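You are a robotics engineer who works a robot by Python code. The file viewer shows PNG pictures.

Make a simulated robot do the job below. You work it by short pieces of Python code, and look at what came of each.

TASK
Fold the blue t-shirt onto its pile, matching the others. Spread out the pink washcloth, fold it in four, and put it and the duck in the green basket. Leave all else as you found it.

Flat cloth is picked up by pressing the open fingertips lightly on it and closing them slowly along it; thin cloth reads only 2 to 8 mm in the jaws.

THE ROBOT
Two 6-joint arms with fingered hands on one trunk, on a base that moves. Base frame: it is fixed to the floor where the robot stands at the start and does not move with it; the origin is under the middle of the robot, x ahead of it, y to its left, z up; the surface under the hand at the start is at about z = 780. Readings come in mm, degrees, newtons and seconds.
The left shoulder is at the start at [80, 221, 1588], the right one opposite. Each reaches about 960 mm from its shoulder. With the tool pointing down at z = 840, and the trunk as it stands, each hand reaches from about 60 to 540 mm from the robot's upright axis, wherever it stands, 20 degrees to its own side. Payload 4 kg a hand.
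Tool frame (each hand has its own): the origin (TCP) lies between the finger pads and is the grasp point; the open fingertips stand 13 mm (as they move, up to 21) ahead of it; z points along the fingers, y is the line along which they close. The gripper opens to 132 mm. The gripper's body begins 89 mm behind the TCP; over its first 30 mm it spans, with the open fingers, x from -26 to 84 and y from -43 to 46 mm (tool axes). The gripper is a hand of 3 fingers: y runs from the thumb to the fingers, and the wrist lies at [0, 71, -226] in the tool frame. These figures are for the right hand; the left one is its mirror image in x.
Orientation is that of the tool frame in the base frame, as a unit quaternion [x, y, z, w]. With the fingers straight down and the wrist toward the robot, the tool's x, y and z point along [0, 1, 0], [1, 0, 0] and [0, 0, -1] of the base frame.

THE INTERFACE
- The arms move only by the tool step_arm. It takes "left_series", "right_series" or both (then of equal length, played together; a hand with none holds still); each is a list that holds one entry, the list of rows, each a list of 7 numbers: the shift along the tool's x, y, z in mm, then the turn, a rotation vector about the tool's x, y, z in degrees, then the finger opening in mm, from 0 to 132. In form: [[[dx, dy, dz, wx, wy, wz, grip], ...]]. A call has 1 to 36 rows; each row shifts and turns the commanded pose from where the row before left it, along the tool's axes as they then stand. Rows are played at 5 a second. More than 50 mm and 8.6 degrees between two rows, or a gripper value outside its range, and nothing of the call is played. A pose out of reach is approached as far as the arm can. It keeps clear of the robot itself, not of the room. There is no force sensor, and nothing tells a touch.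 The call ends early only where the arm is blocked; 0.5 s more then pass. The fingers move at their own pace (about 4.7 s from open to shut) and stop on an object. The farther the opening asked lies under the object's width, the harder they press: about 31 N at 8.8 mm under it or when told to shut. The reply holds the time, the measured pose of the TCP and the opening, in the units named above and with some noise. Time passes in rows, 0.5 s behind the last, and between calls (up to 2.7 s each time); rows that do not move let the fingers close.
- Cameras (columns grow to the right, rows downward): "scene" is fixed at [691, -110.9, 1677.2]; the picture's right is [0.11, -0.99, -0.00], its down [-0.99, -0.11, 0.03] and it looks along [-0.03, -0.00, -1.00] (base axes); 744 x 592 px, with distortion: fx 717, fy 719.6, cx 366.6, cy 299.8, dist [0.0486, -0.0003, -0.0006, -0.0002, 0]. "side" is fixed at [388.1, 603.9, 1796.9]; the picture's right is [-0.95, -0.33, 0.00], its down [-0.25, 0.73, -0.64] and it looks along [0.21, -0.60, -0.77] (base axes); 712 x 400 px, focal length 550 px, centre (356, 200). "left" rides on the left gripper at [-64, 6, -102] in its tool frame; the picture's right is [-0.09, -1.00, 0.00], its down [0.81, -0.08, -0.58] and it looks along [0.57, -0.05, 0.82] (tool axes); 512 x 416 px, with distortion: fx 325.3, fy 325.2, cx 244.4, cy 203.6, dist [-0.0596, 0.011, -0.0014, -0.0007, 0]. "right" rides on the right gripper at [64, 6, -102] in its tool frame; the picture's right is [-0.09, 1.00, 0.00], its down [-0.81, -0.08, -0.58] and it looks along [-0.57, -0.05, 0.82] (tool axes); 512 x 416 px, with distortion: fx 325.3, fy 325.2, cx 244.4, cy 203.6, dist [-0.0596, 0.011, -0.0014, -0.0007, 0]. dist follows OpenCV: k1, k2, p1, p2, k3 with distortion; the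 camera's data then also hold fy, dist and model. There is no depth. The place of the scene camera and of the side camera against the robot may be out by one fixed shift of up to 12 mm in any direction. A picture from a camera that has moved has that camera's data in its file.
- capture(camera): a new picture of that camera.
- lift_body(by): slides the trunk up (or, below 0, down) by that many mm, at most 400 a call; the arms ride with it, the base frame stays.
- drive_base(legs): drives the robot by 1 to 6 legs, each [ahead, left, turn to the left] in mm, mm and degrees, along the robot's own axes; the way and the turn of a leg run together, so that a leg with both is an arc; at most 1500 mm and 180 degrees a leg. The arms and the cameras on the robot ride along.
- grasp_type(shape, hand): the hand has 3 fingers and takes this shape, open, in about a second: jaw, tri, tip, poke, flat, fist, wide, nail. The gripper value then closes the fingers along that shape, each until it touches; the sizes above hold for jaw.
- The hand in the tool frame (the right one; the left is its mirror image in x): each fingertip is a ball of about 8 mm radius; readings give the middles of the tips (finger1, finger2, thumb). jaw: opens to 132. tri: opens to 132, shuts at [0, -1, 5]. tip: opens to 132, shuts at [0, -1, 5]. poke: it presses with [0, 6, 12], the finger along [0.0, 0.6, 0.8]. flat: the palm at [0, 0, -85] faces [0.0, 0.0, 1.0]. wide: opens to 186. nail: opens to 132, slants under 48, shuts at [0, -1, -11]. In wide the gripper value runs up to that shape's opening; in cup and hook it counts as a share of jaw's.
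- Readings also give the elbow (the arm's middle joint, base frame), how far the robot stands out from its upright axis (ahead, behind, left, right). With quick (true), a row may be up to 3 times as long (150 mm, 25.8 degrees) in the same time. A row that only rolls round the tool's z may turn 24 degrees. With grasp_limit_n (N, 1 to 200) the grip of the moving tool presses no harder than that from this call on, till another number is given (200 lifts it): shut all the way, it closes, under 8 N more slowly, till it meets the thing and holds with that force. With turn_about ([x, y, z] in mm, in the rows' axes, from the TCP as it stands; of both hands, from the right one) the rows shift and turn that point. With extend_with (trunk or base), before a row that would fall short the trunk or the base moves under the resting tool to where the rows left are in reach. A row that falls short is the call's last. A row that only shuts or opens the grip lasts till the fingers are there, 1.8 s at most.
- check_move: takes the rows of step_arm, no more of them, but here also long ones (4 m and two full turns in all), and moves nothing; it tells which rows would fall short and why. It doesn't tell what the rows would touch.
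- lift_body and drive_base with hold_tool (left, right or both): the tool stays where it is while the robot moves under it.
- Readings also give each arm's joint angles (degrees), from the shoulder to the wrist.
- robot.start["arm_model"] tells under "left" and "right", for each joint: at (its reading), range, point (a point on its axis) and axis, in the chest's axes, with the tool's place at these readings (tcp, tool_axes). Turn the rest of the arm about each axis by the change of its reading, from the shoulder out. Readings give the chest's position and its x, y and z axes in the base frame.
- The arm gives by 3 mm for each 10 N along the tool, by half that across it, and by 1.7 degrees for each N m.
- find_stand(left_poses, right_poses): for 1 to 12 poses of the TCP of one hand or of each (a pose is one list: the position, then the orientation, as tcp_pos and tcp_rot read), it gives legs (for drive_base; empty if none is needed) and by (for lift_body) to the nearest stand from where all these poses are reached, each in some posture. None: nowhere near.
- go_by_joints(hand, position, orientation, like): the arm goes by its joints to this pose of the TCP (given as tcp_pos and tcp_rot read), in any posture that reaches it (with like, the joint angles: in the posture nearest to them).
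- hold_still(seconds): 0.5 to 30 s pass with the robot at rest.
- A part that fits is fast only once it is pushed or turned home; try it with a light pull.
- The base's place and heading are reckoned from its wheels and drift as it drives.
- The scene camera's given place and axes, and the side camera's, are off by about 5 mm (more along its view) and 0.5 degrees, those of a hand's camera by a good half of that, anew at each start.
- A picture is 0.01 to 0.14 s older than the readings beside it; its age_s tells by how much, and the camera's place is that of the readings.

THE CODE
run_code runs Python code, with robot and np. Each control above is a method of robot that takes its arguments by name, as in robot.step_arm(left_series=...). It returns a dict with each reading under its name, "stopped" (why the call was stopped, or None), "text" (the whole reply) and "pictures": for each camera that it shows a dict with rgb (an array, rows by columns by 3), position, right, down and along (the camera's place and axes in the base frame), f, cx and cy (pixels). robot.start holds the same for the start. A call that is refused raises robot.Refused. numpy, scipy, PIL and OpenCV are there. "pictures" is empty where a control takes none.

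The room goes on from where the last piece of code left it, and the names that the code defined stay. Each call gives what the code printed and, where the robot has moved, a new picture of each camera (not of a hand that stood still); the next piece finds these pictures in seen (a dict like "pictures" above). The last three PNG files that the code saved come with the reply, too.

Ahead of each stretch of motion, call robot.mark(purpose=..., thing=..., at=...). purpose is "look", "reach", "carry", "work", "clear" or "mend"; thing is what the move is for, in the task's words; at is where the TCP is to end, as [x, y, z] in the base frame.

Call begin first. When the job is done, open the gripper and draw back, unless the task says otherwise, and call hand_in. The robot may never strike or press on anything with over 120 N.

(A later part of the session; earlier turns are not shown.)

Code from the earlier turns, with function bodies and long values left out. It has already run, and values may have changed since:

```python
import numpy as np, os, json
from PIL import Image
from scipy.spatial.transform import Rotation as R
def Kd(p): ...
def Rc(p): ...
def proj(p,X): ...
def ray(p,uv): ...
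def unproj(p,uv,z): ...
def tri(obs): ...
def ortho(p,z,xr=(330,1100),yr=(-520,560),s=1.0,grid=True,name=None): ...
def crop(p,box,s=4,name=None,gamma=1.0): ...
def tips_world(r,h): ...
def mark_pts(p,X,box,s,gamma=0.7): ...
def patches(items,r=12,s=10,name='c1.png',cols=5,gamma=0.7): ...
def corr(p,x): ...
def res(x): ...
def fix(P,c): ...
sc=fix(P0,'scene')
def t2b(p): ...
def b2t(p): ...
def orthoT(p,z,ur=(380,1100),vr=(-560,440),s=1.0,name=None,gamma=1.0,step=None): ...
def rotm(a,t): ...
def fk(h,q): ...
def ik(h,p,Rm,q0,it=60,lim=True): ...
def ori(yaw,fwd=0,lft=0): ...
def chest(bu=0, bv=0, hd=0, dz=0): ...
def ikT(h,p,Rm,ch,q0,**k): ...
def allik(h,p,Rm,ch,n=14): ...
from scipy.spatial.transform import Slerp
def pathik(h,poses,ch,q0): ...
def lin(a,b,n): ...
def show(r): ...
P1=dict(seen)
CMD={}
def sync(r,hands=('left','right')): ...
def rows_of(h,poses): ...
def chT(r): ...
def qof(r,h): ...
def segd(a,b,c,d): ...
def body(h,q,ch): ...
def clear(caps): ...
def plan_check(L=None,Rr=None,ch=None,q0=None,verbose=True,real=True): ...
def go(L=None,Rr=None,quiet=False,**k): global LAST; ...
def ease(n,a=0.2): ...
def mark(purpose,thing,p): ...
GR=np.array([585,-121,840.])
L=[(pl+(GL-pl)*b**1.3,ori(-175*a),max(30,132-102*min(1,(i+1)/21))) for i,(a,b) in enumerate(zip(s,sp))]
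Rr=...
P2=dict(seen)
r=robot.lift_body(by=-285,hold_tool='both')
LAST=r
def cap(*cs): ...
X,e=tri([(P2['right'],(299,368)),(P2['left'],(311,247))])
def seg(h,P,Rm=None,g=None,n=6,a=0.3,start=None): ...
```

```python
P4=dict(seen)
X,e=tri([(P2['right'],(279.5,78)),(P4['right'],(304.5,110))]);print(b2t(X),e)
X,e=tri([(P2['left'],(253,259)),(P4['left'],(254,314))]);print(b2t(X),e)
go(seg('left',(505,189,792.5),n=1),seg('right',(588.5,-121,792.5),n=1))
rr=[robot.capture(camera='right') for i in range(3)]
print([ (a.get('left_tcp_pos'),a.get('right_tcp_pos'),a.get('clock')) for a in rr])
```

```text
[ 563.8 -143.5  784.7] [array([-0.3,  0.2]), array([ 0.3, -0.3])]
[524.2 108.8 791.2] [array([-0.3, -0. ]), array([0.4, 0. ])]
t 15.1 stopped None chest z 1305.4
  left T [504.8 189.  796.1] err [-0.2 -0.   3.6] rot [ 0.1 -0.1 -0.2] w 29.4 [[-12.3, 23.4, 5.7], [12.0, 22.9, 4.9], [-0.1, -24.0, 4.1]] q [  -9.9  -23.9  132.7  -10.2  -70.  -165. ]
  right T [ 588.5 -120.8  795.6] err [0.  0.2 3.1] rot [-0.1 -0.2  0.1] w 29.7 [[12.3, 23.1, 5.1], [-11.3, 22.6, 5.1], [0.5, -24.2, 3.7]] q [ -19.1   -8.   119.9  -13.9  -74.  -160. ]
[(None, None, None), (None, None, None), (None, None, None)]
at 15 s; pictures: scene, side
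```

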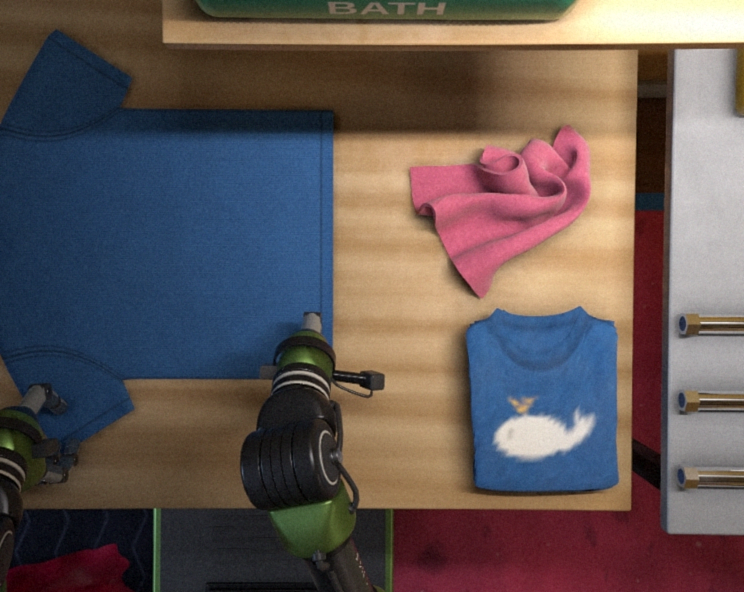

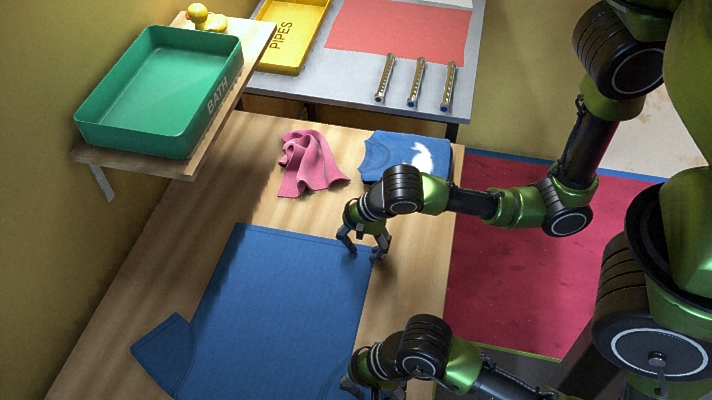

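```python
def close_rows(h,keep='thumb',n=8,z=None,frac=1.0,gend=0):
    p0,Q,g0=CMD[h];out=[]
    sgn={'thumb':-1,'fingers':1,'mid':0}[keep]
    y=Q[:,1].copy();y[2]=0;y/=np.linalg.norm(y)
    for i in range(1,n+1):
        g=g0+(gend-g0)*i/n;p=p0+sgn*y*frac*(g0-g)/2
        if z is not None:p[2]=z
        out.append((p,Q,g))
    return out+[out[-1]]
mark('reach','blue t-shirt',(602,-121,794))
go(close_rows('left',z=793.5,frac=0.9),close_rows('right',z=793.5,frac=0.9))
P5=cap('left','right')
Image.fromarray(np.hstack([crop(P5['left'],(100,40,400,340),2,None,0.7),crop(P5['right'],(100,40,400,340),2,None,0.7)])).save('c1.png')
```

```text
t 17.3 stopped None chest z 1305.2
  left T [518.6 189.8 793.9] err [ 0.2 -0.4  0.4] rot [ 0.2 -0.  -0.2] w 5.2 [[-12.5, 7.7, 2.6], [11.9, 3.3, 1.8], [0.0, 1.8, -2.5]] q [  -9.2  -21.7  131.    -9.8  -70.4 -165.9]
  right T [ 601.8 -121.7  793.3] err [-0.2 -0.2 -0.2] rot [-0.2  0.1  0.1] w 9.4 [[12.4, 8.4, 3.0], [-11.8, 6.5, 1.8], [0.4, -2.4, -1.6]] q [ -18.2   -6.1  117.8  -13.2  -73.9 -160.9]
at 17 s; pictures: scene, right, left, side, c1.png
```

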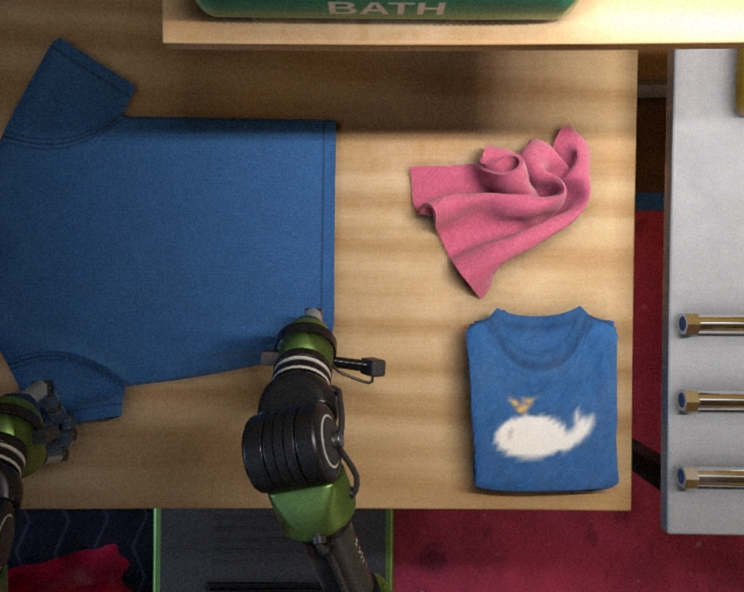

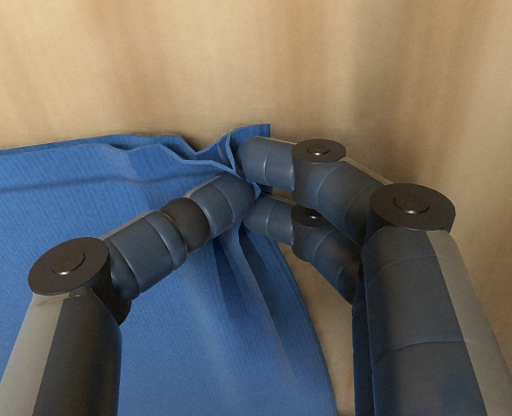

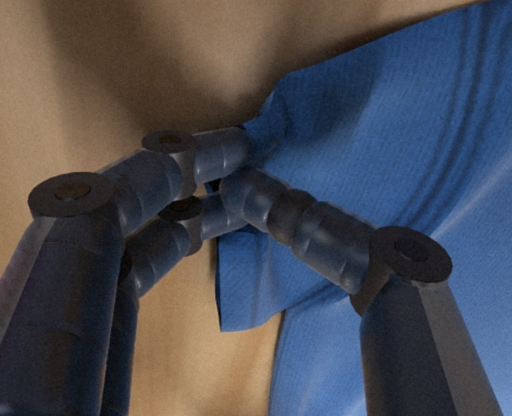

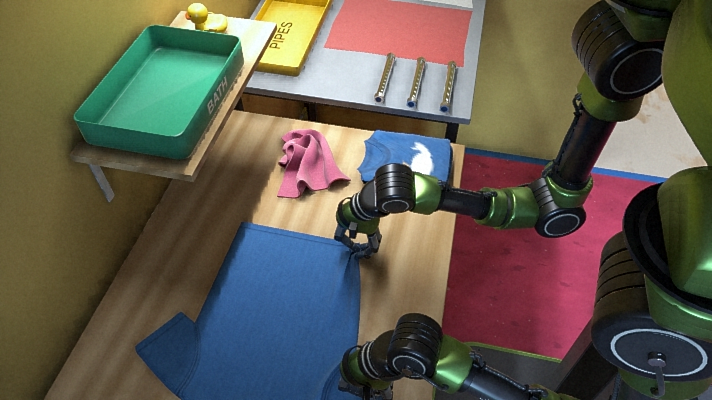

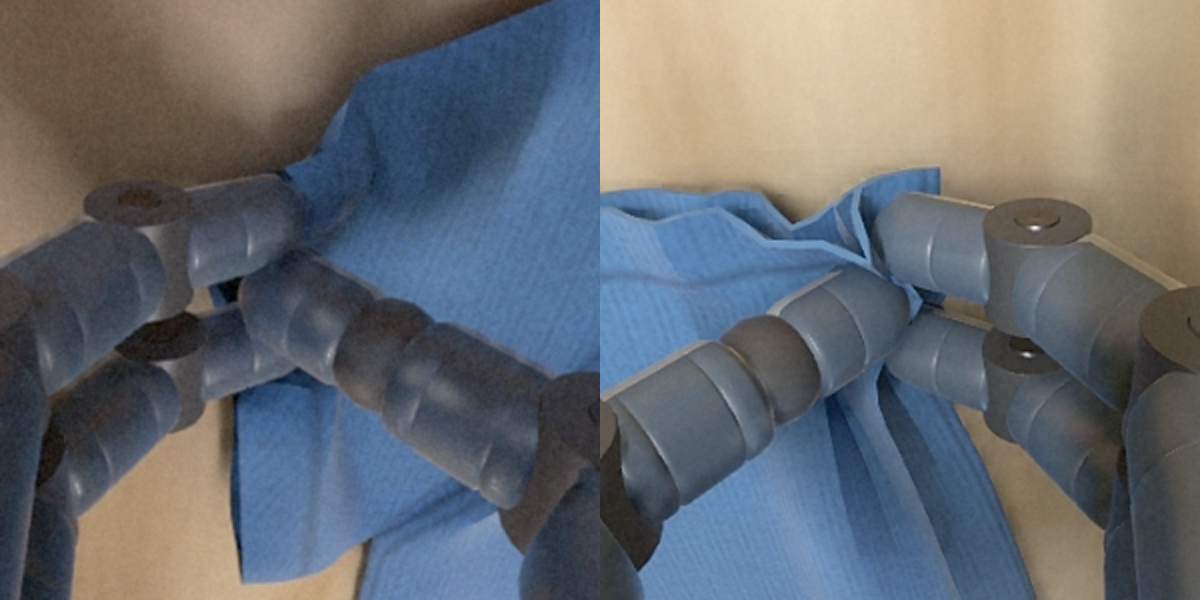

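```python
s5=fix(seen,'scene')
print(b2t(unproj(s5,[(336,121),(125,117),(59,39),(136,90),(125,385),(121,417)],784)))
def arc(p0,p1,H,yaw,f0,f1,ts,g=0):
    p0=np.array(p0,float);p1=np.array(p1,float);out=[]
    for t in ts:
        c=(1-np.cos(np.pi*t))/2; c=0.65*c+0.35*t
        p=p0+(p1-p0)*c; p[2]+=H*np.sin(np.pi*t)
        out.append((p,ori(yaw,f0+(f1-f0)*t),g))
    return out
aL=(CMD['left'][0].copy(),(745,189,803),85,-175,0,-25); aR=(CMD['right'][0].copy(),(668,-121,803),28,178,0,-25)
ts=np.linspace(0,0.35,7)[1:]
L=arc(*aL,ts);Rr=arc(*aR,ts)
plan_check(arc(*aL,np.linspace(0,1,16)[1:]),arc(*aR,np.linspace(0,1,16)[1:]),real=False)
mark('work','blue t-shirt',aR[1])
go(L,Rr)
```

```text
[[ 879.1 -147.3  784. ]
 [ 882.5  112.6  784. ]
 [ 975.3  190.7  784. ]
 [ 915.3   98.6  784. ]
 [ 552.   115.9  784. ]
 [ 512.   121.   784. ]]
left n 15 ikerr 3.4 qmin [  -8.5  -18.1   72.6   -8.8 -100.2 -172. ] qmax [  -3.8   29.9  131.9   -4.3  -76.2 -167.2] dq 6 {'shelf': 156, 'box': 112, 'table': 85} step 21.0 1.7
right n 15 ikerr 0.0 qmin [ -17.5   -4.1   89.4  -12.1  -94.2 -167.3] qmax [ -12.    19.2  117.    -4.2  -76.5 -161.8] dq 3 {'shelf': 122, 'box': 433, 'table': 85} step 6.8 1.7
arm-arm 161 at row 7
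t 19.1 stopped None chest z 1305.2
  left T [586.6 189.2 871.5] err [ 0.2 -0.6 -0.6] rot [ 0.  -0.1 -0.2] w 3.8 [[-11.9, 6.3, 4.2], [12.2, 2.5, 2.3], [-0.2, -1.1, -1.3]] q [  -6.4   -0.2  127.3   -6.6  -96.2 -171.4]
  right T [ 622.1 -121.3  820.7] err [ 0.3  0.  -0.6] rot [-0.1 -0.2  0.1] w 7.7 [[12.4, 8.4, 3.0], [-11.7, 6.7, 2.5], [0.4, -2.4, -1.6]] q [ -15.8    3.2  113.9   -9.4  -87.  -164.7]
at 19 s; pictures: scene, right, left, side
```

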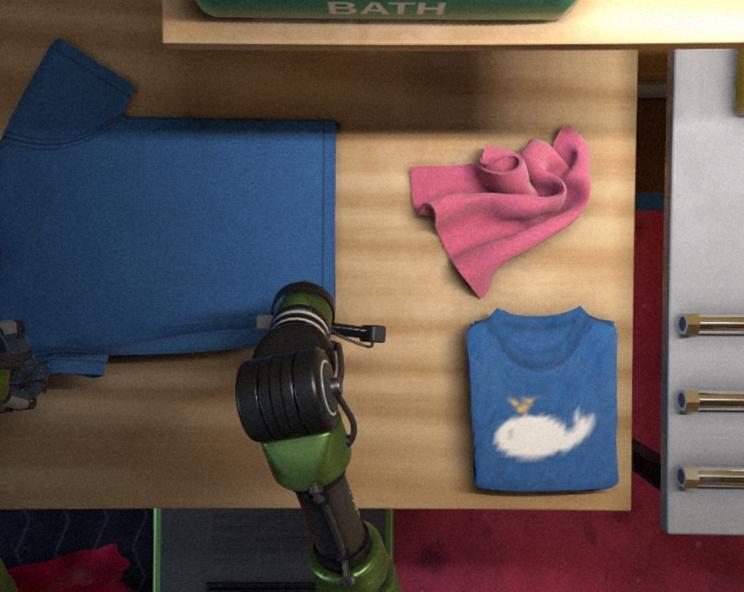

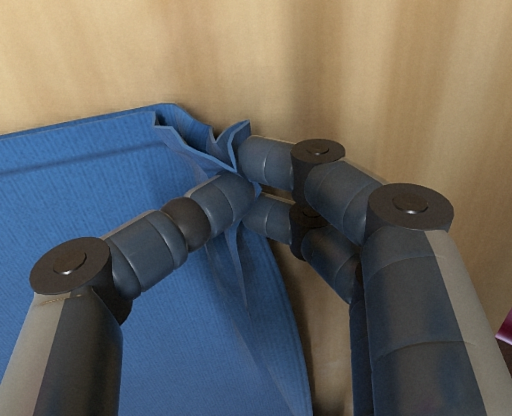

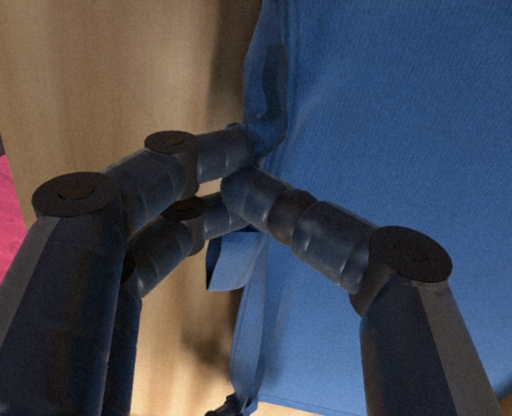

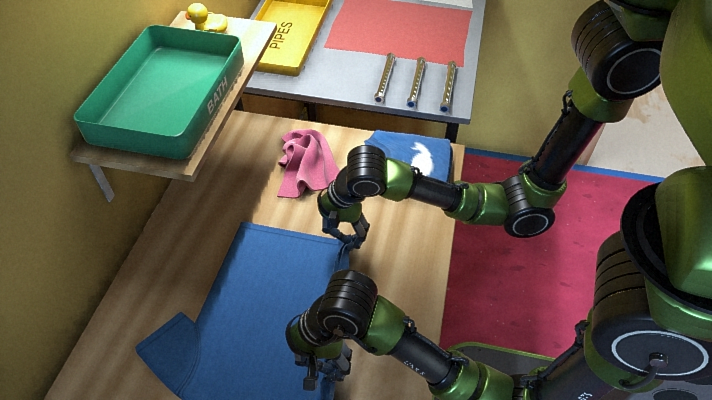

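```python
ts=np.linspace(0.35,0.93,10)[1:]
L=arc(*aL,ts); L=[(p,ori(-175+9*min(1,(i+1)/5),-25*t),0) for i,((p,_,_),t) in enumerate(zip(L,ts))]
aR=(aR[0],(676,-121,806),28,178,0,-25)
Rr=arc(*aR,ts)
plan_check(L,Rr,real=False)
go(L,Rr)
def views(z=785,ur=(450,1000),vr=(-260,380),s=1.0,P=None,name='c1.png',cams_=('scene','side'),gamma=0.7):
    P=P or cap(*cams_)
    Image.fromarray(np.hstack([orthoT(P[c],z,ur,vr,s,None,gamma) for c in cams_])).save(name);return P
P6=views(); 
P6.update(views(cams_=('left','right'),name='c2.png'))
```

```text
left n 9 ikerr 0.0 qmin [  -6.2    4.6   78.7  -11.4 -100.9 -170.4] qmax [  -5.    28.1  123.    -7.6  -91.8 -164.5] dq 6 {'shelf': 151, 'box': 112, 'table': 104} step 20.2 2.4
right n 9 ikerr 0.0 qmin [ -14.9    6.1   91.2   -8.4  -94.2 -167.4] qmax [ -12.1   19.1  111.2   -4.6  -88.8 -165.4] dq 3 {'shelf': 122, 'box': 433, 'table': 95} step 9.5 1.6
arm-arm 150 at row 4
t 21.8 stopped None chest z 1305.2
  left T [737.6 187.7 820.6] err [-0.1 -1.3 -0.6] rot [ 0.5  0.1 -0.2] w 3.8 [[-11.9, 6.3, 3.6], [12.2, 2.5, 2.3], [-0.4, 1.0, -1.8]] q [  -5.3   27.5   80.   -10.7  -92.3 -164.6]
  right T [ 673.7 -120.8  811.3] err [ 0.   0.2 -0.4] rot [-0.1 -0.1  0.2] w 7.7 [[12.4, 8.4, 3.0], [-11.7, 6.7, 2.5], [0.4, -2.4, -1.6]] q [ -12.4   18.5   92.4   -4.9  -94.5 -167.4]
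at 22 s; pictures: scene, right, left, side, c1.png, c2.png
```

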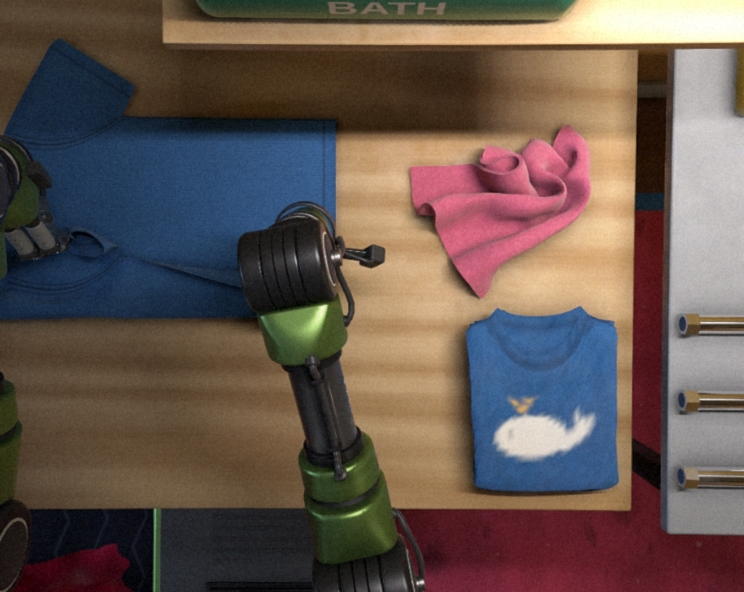

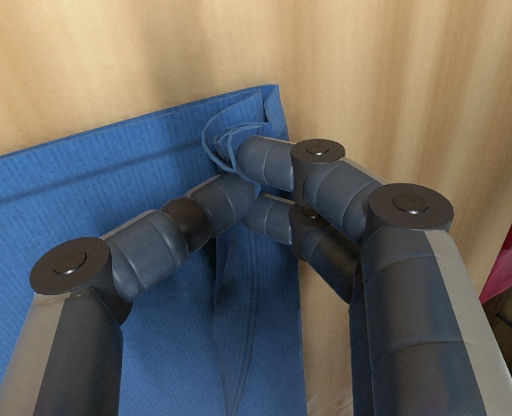

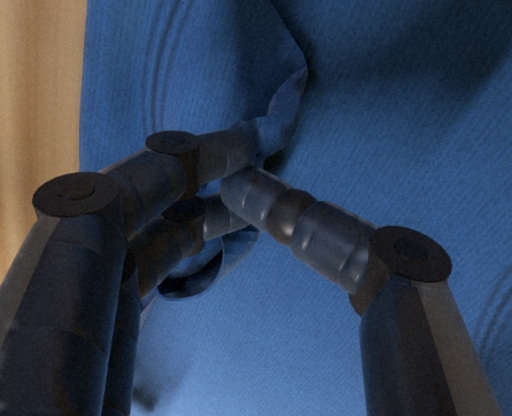

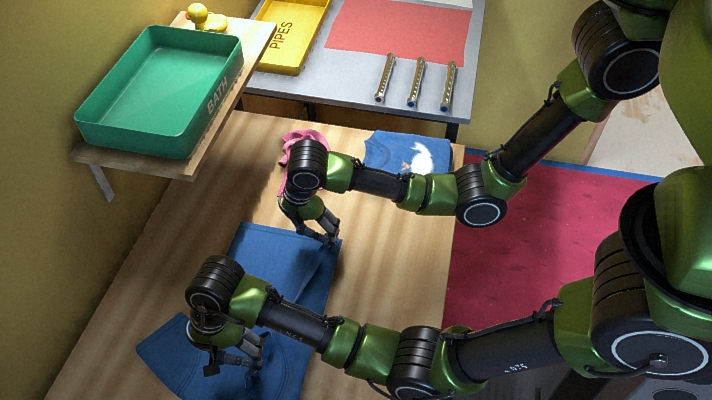

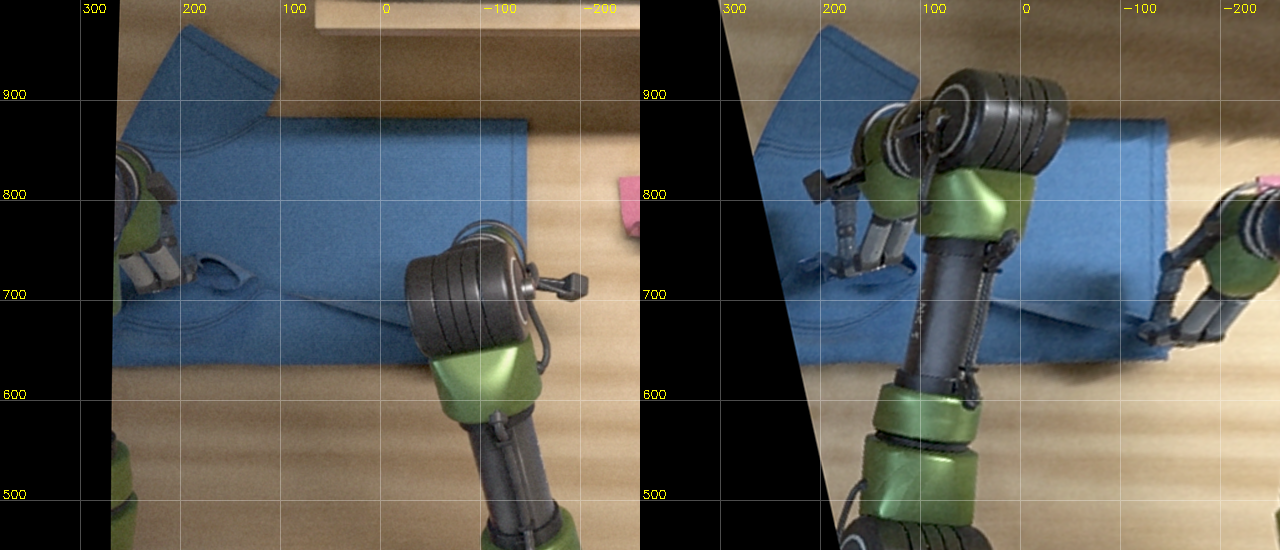

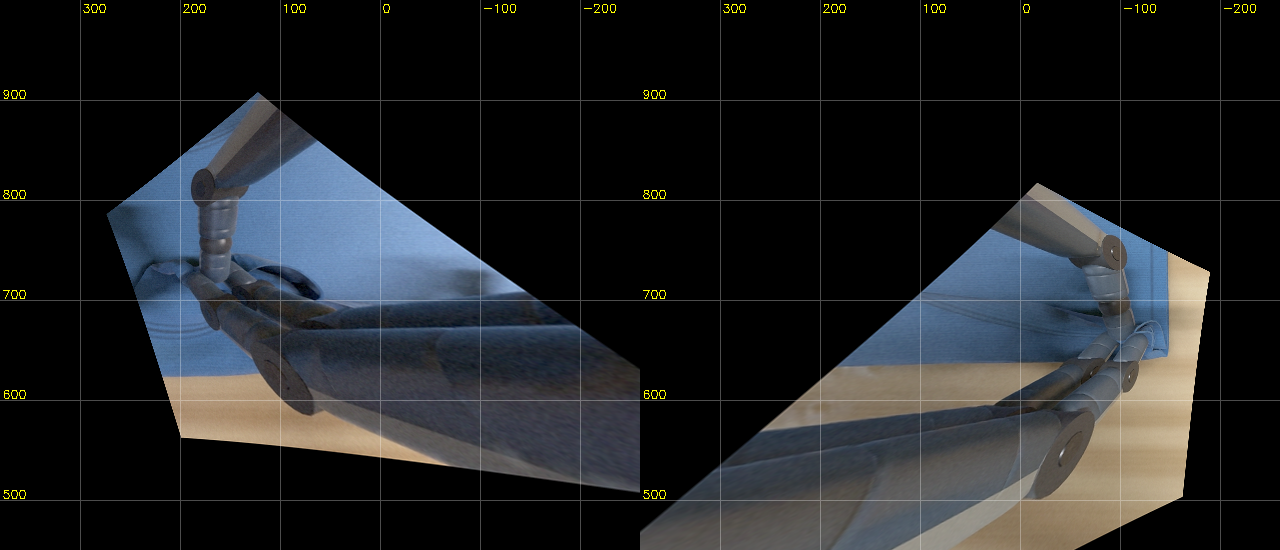

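```python
def chain(h,wps):
    """wps: list of (pos,R,grip,n) passed through linearly, no stops"""
    out=[];st=CMD[h]
    for P,Rm,g,n in wps:
        out+=seg(h,P,Rm,g,n,a=1e-3,start=st);st=[np.array(out[-1][0]),out[-1][1],out[-1][2]]
    return out
L=chain('left',[((736,189,802),ori(-166,-20),0,3)])
Rr=chain('right',[((665,-121,800),ori(178,-20),0,3)])
mark('work','blue t-shirt',(665,-121,800))
go(L,Rr)
L=chain('left',[((744,189,805),ori(-168,-8),14,3),((752,189,805),ori(-170,0),24,2),((800,187,805),ori(-172,3),26,5),((830,186,820),ori(-172,5),26,2)])
Rr=chain('right',[((673,-121,804),ori(178,-8),14,3),((681,-121,804),ori(178,0),24,2),((725,-121,804),ori(178,0),26,5),((750,-121,820),ori(178,0),26,2)])
plan_check(L,Rr,real=False)
mark('clear','blue t-shirt',(750,-121,820))
go(L,Rr)
P7=views()
```

```text
t 23.3 stopped None chest z 1305.2
  left T [736.1 187.8 801.4] err [ 0.1 -1.2 -0.6] rot [ 0.4  0.  -0.1] w 3.8 [[-11.9, 6.3, 3.6], [12.2, 2.5, 2.3], [-0.4, 1.0, -1.8]] q [  -5.4   24.6   81.5  -11.   -87.8 -163.7]
  right T [ 665.5 -120.7  800. ] err [ 0.5  0.3 -0. ] rot [-0.2  0.   0.2] w 7.7 [[12.4, 8.4, 3.0], [-11.7, 6.7, 2.5], [0.4, -2.4, -1.6]] q [ -13.    15.1   95.5   -5.8  -91.2 -166.8]
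left n 12 ikerr 0.1 qmin [  -5.4   14.6   82.8  -10.8  -84.8 -166. ] qmax [  -4.8   23.8   94.9   -9.5  -62.6 -163.7] dq 4 {'shelf': 170, 'box': 114, 'table': 91} step 16.8 4.1
right n 12 ikerr 0.0 qmin [ -14.7    5.8   95.2  -10.9  -88.  -166.4] qmax [ -12.6   16.3  106.4   -6.4  -71.6 -164.1] dq 4 {'shelf': 129, 'box': 433, 'table': 90} step 14.8 4.0
arm-arm 155 at row 0
t 26.2 stopped None chest z 1305.2
  left T [830.5 184.9 819.2] err [ 0.5 -1.1 -0.8] rot [ 0.5  0.2 -0.2] w 25.5 [[-12.3, 20.4, 6.5], [12.2, 21.1, 5.4], [-0.2, -22.0, 5.1]] q [  -5.    23.4   83.6  -10.1  -63.1 -166. ]
  right T [ 750.7 -121.1  819.7] err [ 0.7 -0.1 -0.3] rot [0.1 0.1 0.1] w 25.2 [[11.5, 19.8, 4.6], [-12.1, 21.5, 5.0], [0.0, -22.1, 4.6]] q [ -12.6   16.    95.9   -9.5  -72.9 -166. ]
at 26 s; pictures: scene, right, left, side, c1.png
```

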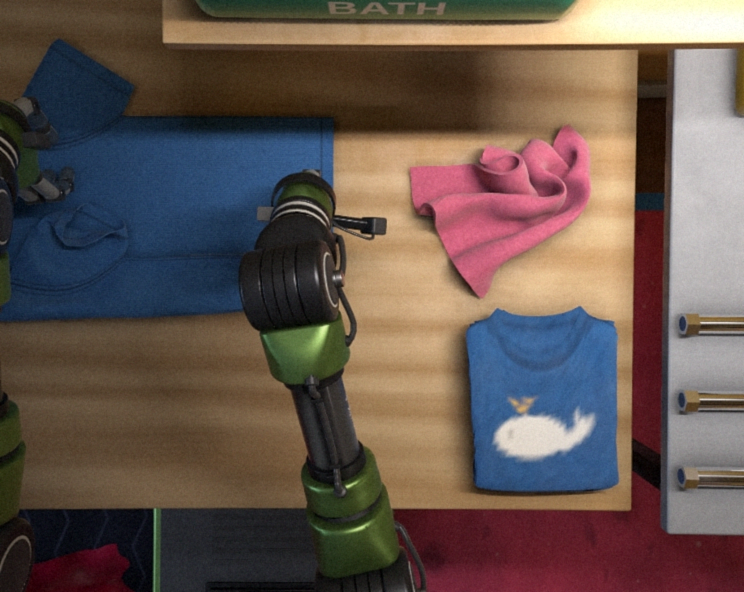

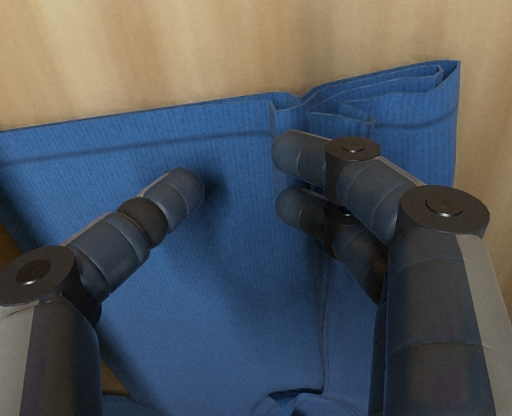

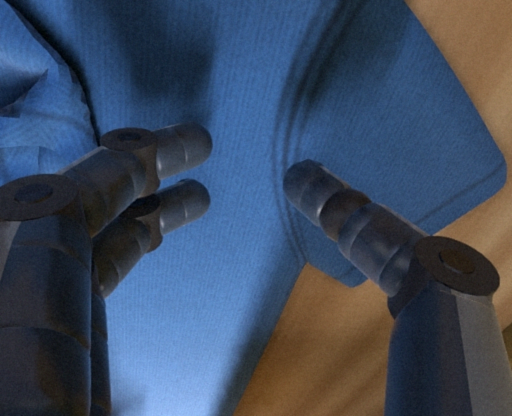

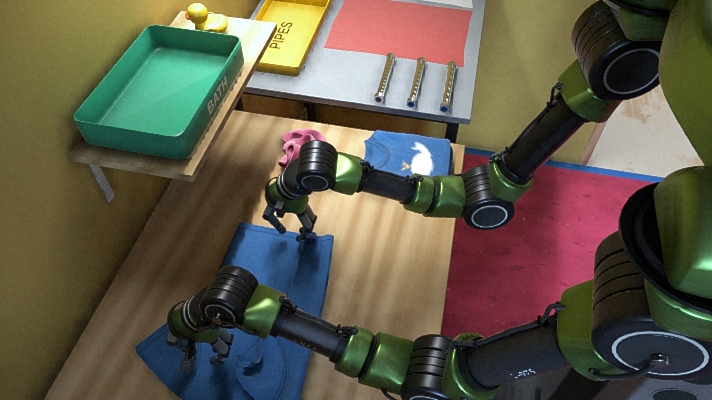

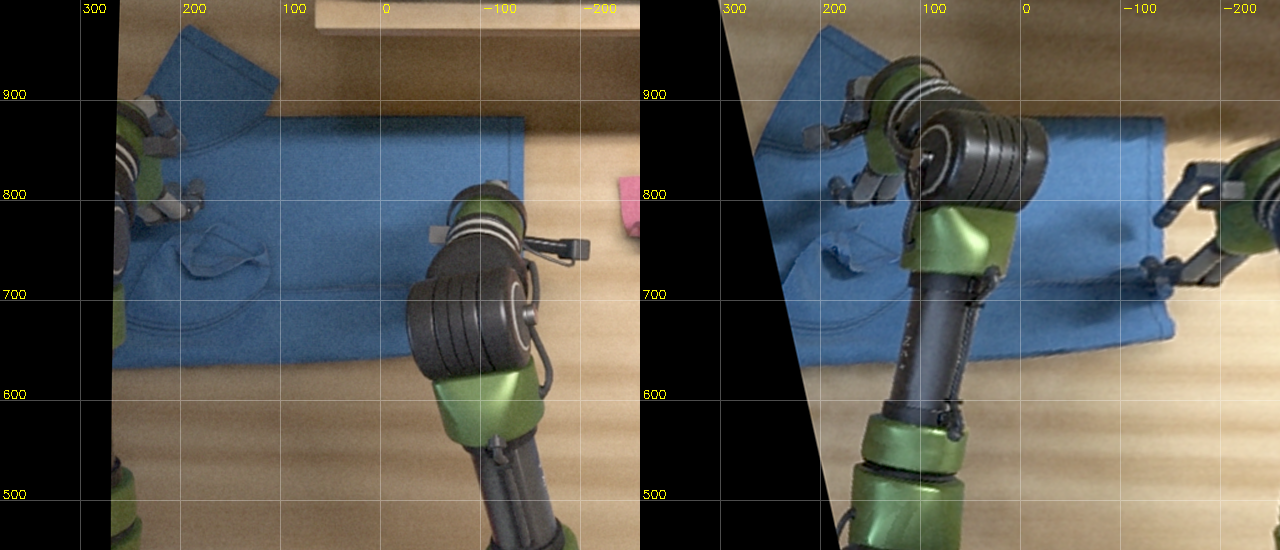

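```python
P7.update(cap('left','right'))
crop(P7['right'],(220,30,512,230),4,'c1.png',0.7)
a=orthoT(P7['right'],787,(600,900),(-200,120),2.5,None,0.7);b=orthoT(P7['scene'],787,(600,900),(-30,270),2.5,None,0.6)
Image.fromarray(np.hstack([a,b])).save('c2.png')
crop(P7['side'],(190,210,350,400),5,'c3.png',0.7);
```

```text
at 26 s; pictures: c1.png, c2.png, c3.png
```

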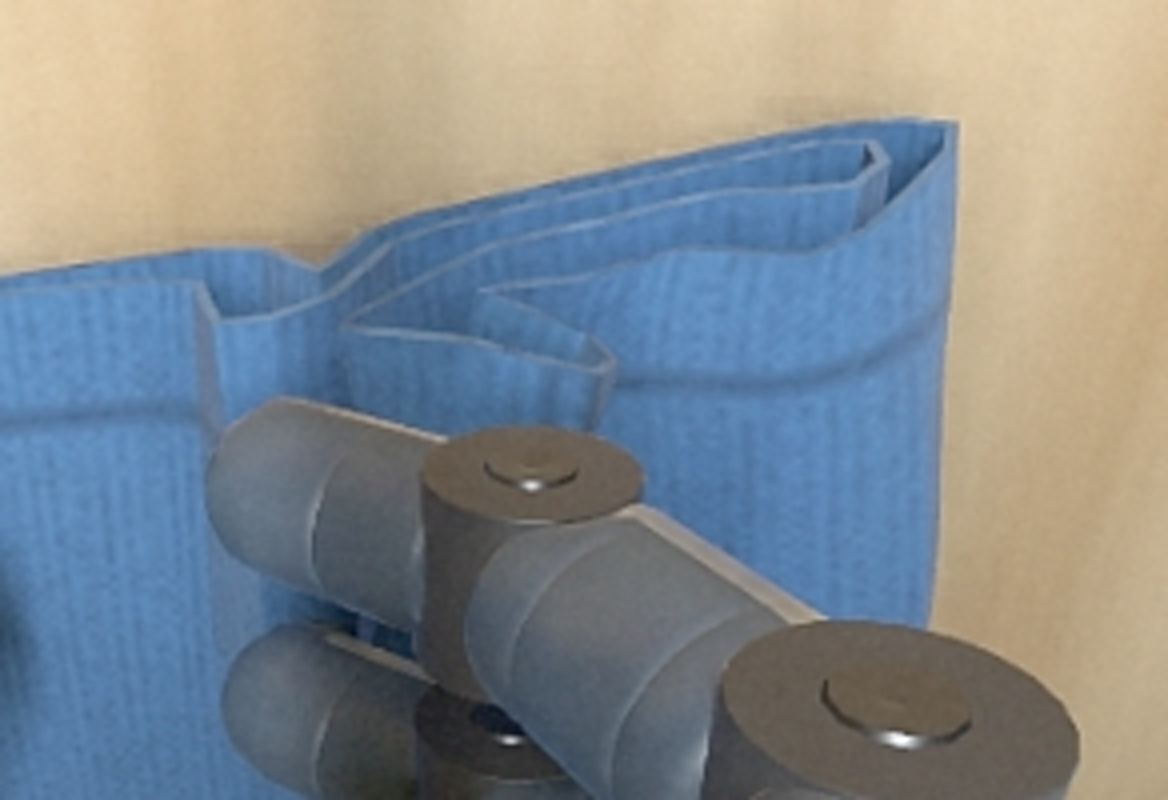

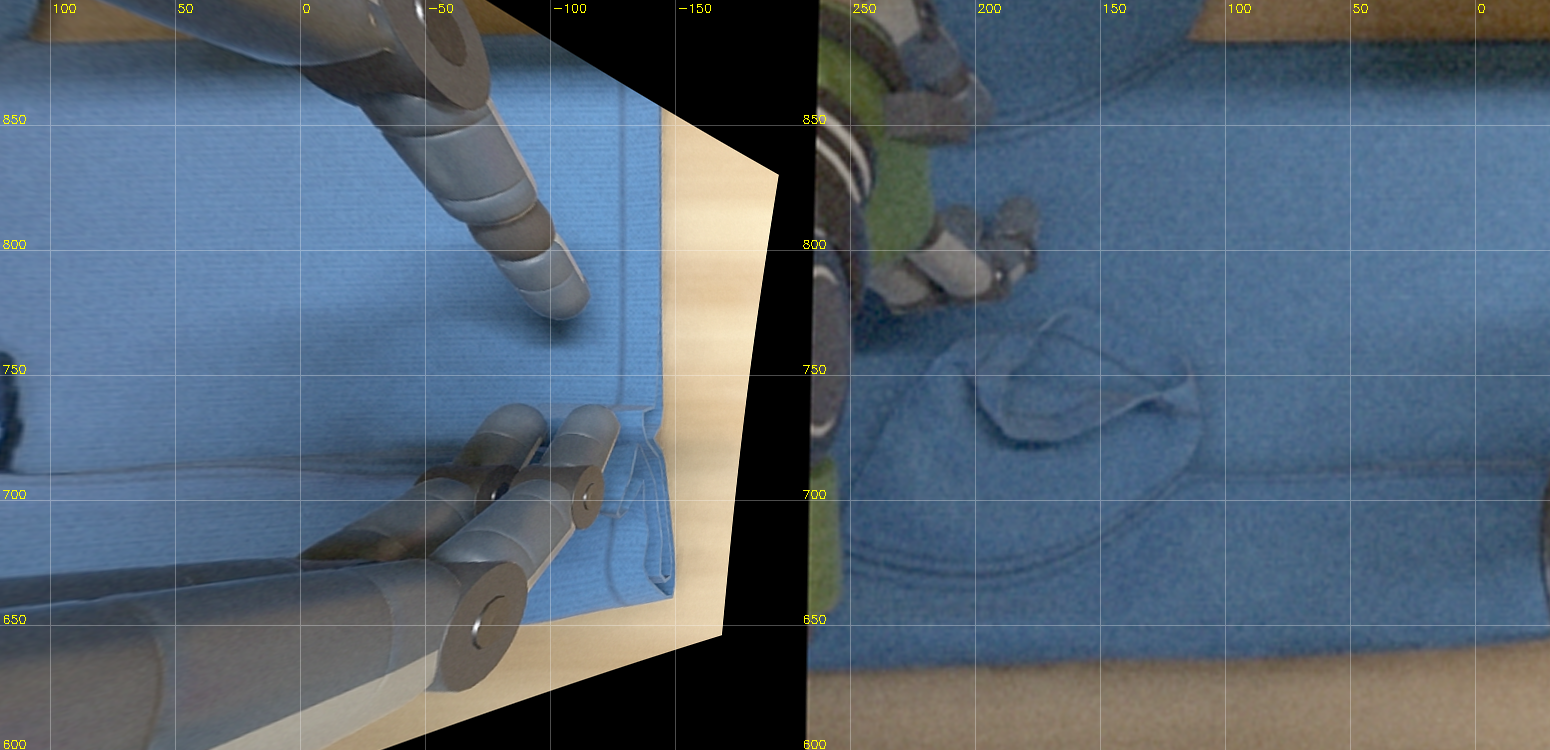

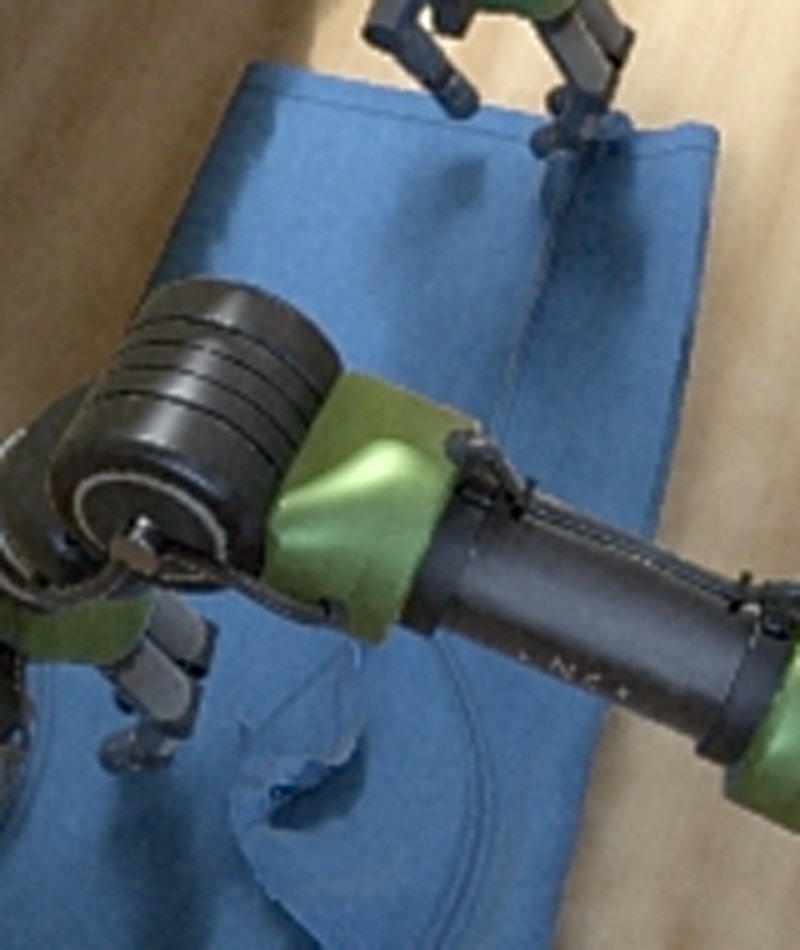

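```python
Rr=chain('right',[((715,-121,824),ori(178,9),22,3),((695,-121,812),ori(178,12),20,2),((692,-121,801.5),ori(178,12),20,2),((692,-121,801.5),ori(178,12),20,1),((672,-121,801.5),ori(178,12),20,4),((672,-121,801.5),ori(178,12),20,1),((675,-121,818),ori(178,10),20,2),((715,-121,832),ori(178,6),23,3)])
L=seg('left',(938,188,825),ori(-175,0),26,n=len(Rr),a=0.4)
plan_check(L,Rr,real=False)
for dz in (-282,-310,-330):
    print(dz,ikT('left',(943,187,793),ori(-175),chest(139.5,0.3,-0.2,dz),qof(LAST,'left')))
```

```text
left n 18 ikerr 0.1 qmin [  -4.8   23.9   40.9   -9.7  -62.6 -169. ] qmax [  -3.3   49.1   82.7   -7.1  -50.6 -165.8] dq 4 {'shelf': 127, 'box': 114, 'table': 113} step 10.0 0.5
right n 18 ikerr 0.0 qmin [ -16.9   -2.9   99.6  -16.6  -70.7 -165.2] qmax [ -13.2   12.8  113.5  -10.7  -59.6 -159.5] dq 4 {'shelf': 144, 'box': 433, 'table': 91} step 14.1 3.0
arm-arm 162 at row 0
-282 (array([  -3.3,   55.1,   23.3,   -8.7,  -39.3, -166.7]), np.float64(0.025079613257254232))
-310 (array([  -3.3,   51.7,   34.9,   -7.5,  -47.3, -168.3]), np.float64(0.006518327099069366))
-330 (array([  -3.3,   50.8,   40. ,   -7. ,  -51.5, -169. ]), np.float64(0.000977307530180021))
at 26 s; pictures: none, as the robot has not moved
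```

```python
mark('mend','blue t-shirt',(672,-121,801))
go(L,Rr)
P8=cap('scene','side','left','right')
a=orthoT(P8['right'],787,(600,900),(-200,120),2.5,None,0.7);b=orthoT(P8['left'],784,(750,1050),(30,300),2.5,None,0.6)
Image.fromarray(np.hstack([a,b])).save('c2.png')
```

```text
t 30.7 stopped None chest z 1305.2
  left T [938.4 186.1 824.1] err [ 0.4 -1.9 -0.9] rot [ 0.3 -0.2 -0.1] w 25.5 [[-12.3, 20.4, 6.5], [12.2, 21.1, 5.4], [-0.2, -22.0, 5.1]] q [  -3.6   47.9   43.3   -7.5  -51.4 -168.8]
  right T [ 715.2 -121.   831.6] err [ 0.2 -0.  -0.4] rot [ 0.1 -0.1  0.1] w 23.1 [[12.0, 19.9, 5.6], [-12.3, 19.7, 4.7], [-0.1, -19.6, 4.1]] q [ -14.4    7.6  107.6  -12.1  -70.4 -164.4]
at 31 s; pictures: scene, right, left, side, c2.png
```

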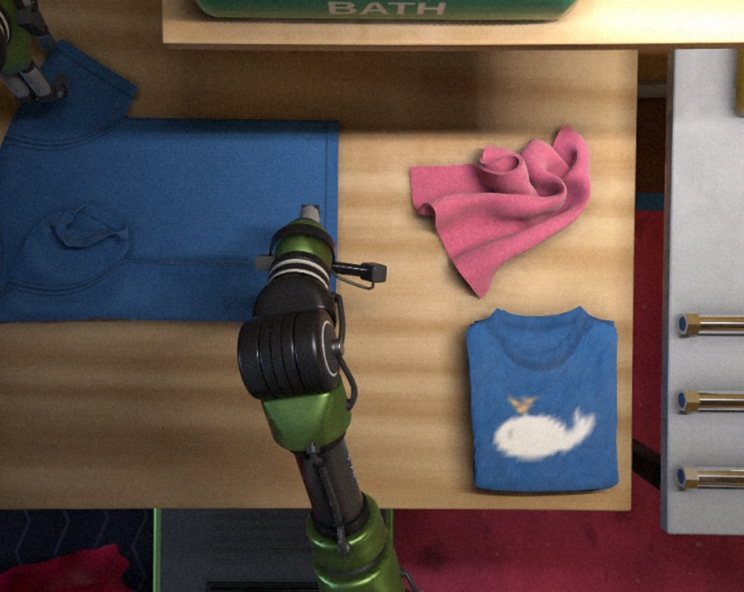

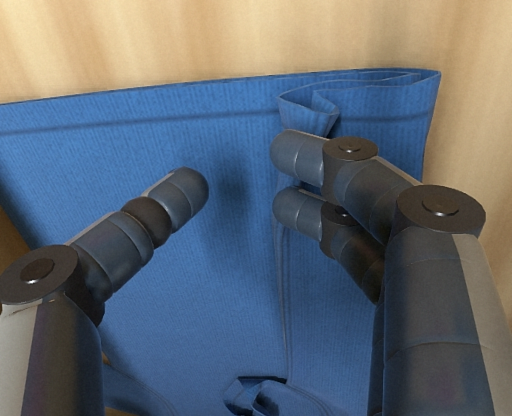

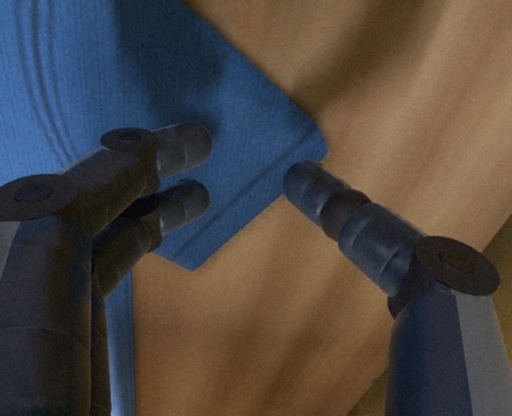

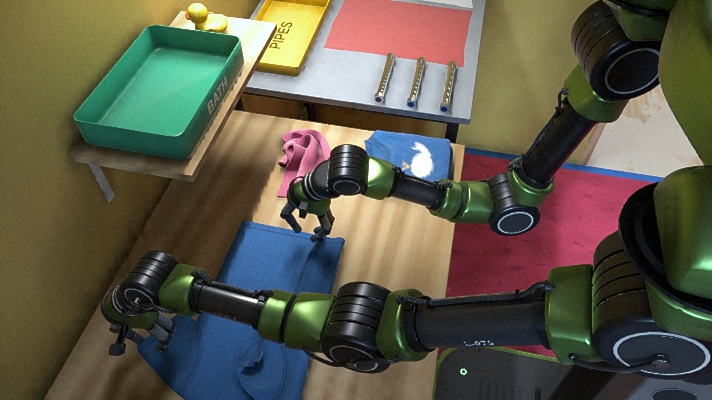

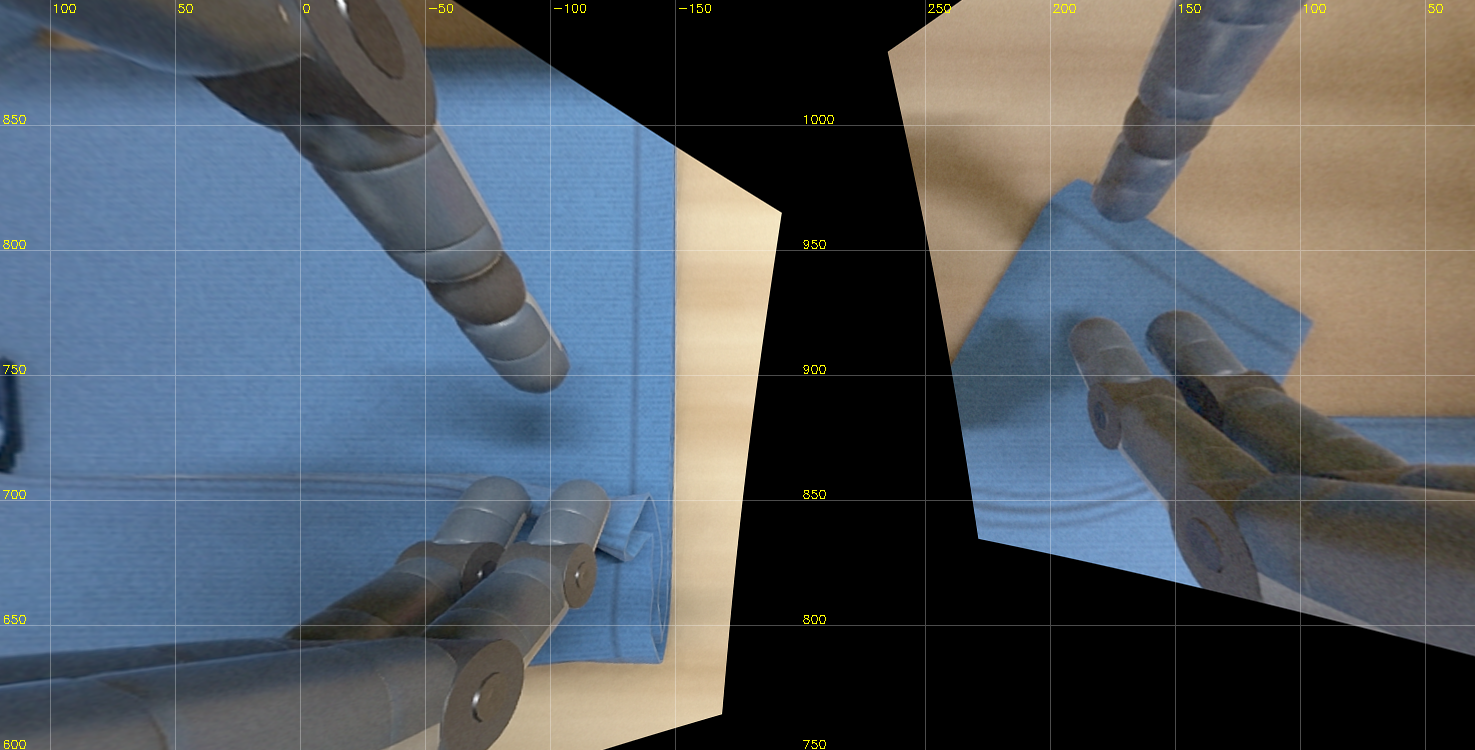

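```python
def curve(h,ctrl,Rm=None,g=None,n=10,a=0.3,start=None):
    """Bezier from the commanded pose through control points, eased"""
    from math import comb
    p0,R0_,g0=start or CMD[h]
    Rm=R0_ if Rm is None else Rm; g=g0 if g is None else g
    Pn=np.array([p0]+[np.array(c,float) for c in ctrl]);k=len(Pn)-1
    sl=Slerp([0,1],R.from_matrix([R0_,Rm]))
    return [(sum(comb(k,i)*t**i*(1-t)**(k-i)*Pn[i] for i in range(k+1)),sl(min(1,t*1.15)).as_matrix(),g0+(g-g0)*min(1,t*1.3)) for t in ease(n,a)]
Rr=curve('right',[(850,-127,838),(854,-127,822),(854,-127,792.8)],ori(178),26,n=12,a=0.35)
L=curve('left',[(942,186,815),(942,186,793.2)],ori(-175),26,n=12,a=0.35)
plan_check(L,Rr)
mark('reach','blue t-shirt',(854,-127,793))
go(L,Rr)
```

```text
left n 12 ikerr 0.1 qmin [  -3.5   49.1   27.8   -8.4  -50.5 -169. ] qmax [  -3.3   53.1   40.8   -7.1  -41.5 -167.1] dq 2 {'shelf': 127, 'box': 114, 'table': 86} step 4.7 0.0
right n 12 ikerr 0.1 qmin [ -14.1    9.    66.4  -11.9  -70.3 -167. ] qmax [  -9.8   31.9  105.7   -8.5  -59.1 -164.6] dq 7 {'shelf': 43, 'box': 433, 'table': 86} step 28.8 0.9
arm-arm 172 at row 10
every row is in reach
left fingertips at the last pose, as now bent (base frame): [[893.0, 298.0, 787.0], [898.0, 274.0, 788.0], [937.0, 295.0, 789.0]]
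right fingertips at the last pose, as now bent (base frame): [[844.0, -43.0, 786.0], [842.0, -19.0, 787.0], [883.0, -28.0, 788.0]]
t 33.7 stopped None chest z 1303.0
  left T [943.7 184.3 795.9] err [ 1.7 -1.7  2.7] rot [ 0.3 -0.3 -0.1] w 26.6 [[-12.2, 21.0, 5.4], [12.2, 21.1, 5.4], [-0.2, -22.0, 5.1]] q [  -3.7   51.8   31.3   -8.7  -43.5 -167. ]
  right T [ 854.  -126.9  795.8] err [0.  0.1 3. ] rot [ 0.2 -0.   0.1] w 26.2 [[12.0, 21.1, 4.5], [-11.1, 20.5, 4.6], [0.8, -21.8, 4.7]] q [  -9.8   31.6   68.    -8.5  -60.3 -166.8]
at 34 s; pictures: scene, right, left, side
```

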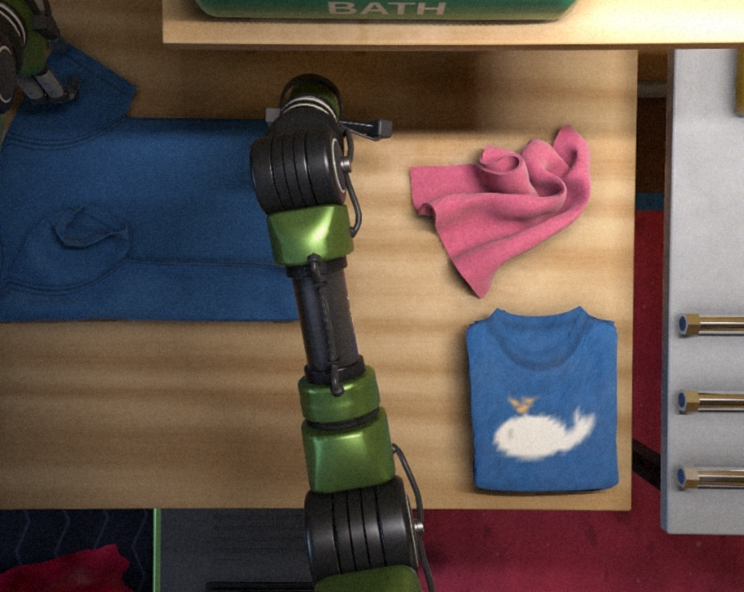

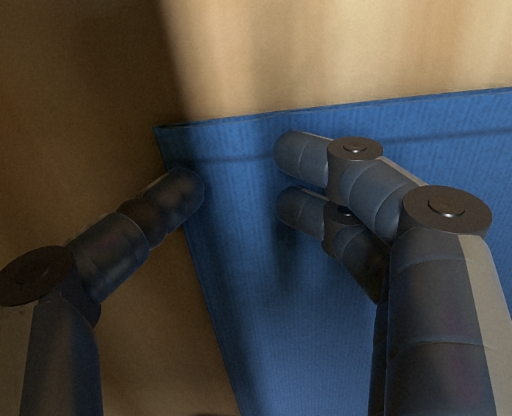

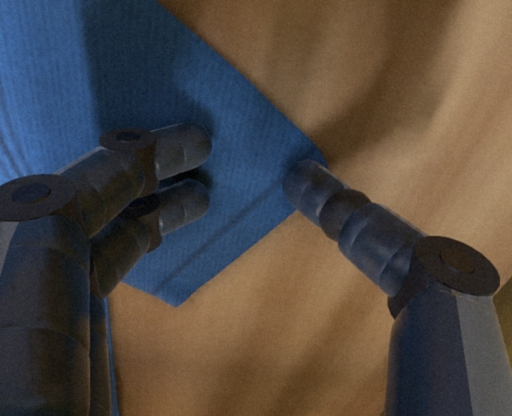

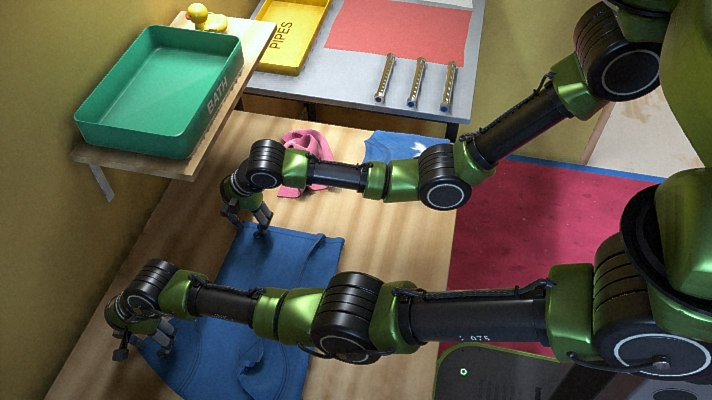

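```python
go(close_rows('left','fingers',n=7,z=793.7),close_rows('right','fingers',n=7,z=793.4))
P9=cap('left','right')
Image.fromarray(np.hstack([crop(P9['left'],(100,40,400,340),2,None,0.6),crop(P9['right'],(100,40,400,340),2,None,0.6)])).save('c1.png')
```

```text
t 35.9 stopped None chest z 1302.8
  left T [929.7 183.3 792.5] err [ 0.7 -1.5 -1.2] rot [ 0.3 -0.2 -0.1] w 3.1 [[-12.4, 0.7, 1.1], [11.9, 1.2, 1.6], [0.0, 0.3, -2.3]] q [  -3.9   46.4   41.4   -8.2  -48.  -167.8]
  right T [ 841.  -126.5  793.1] err [-0.   0.  -0.3] rot [ 0.  -0.   0.1] w 10.5 [[12.0, 6.9, 2.1], [-11.5, 7.1, 2.4], [-0.1, -3.4, -1.5]] q [ -10.1   29.    72.    -8.6  -61.7 -166.7]
at 36 s; pictures: scene, right, left, side, c1.png
```

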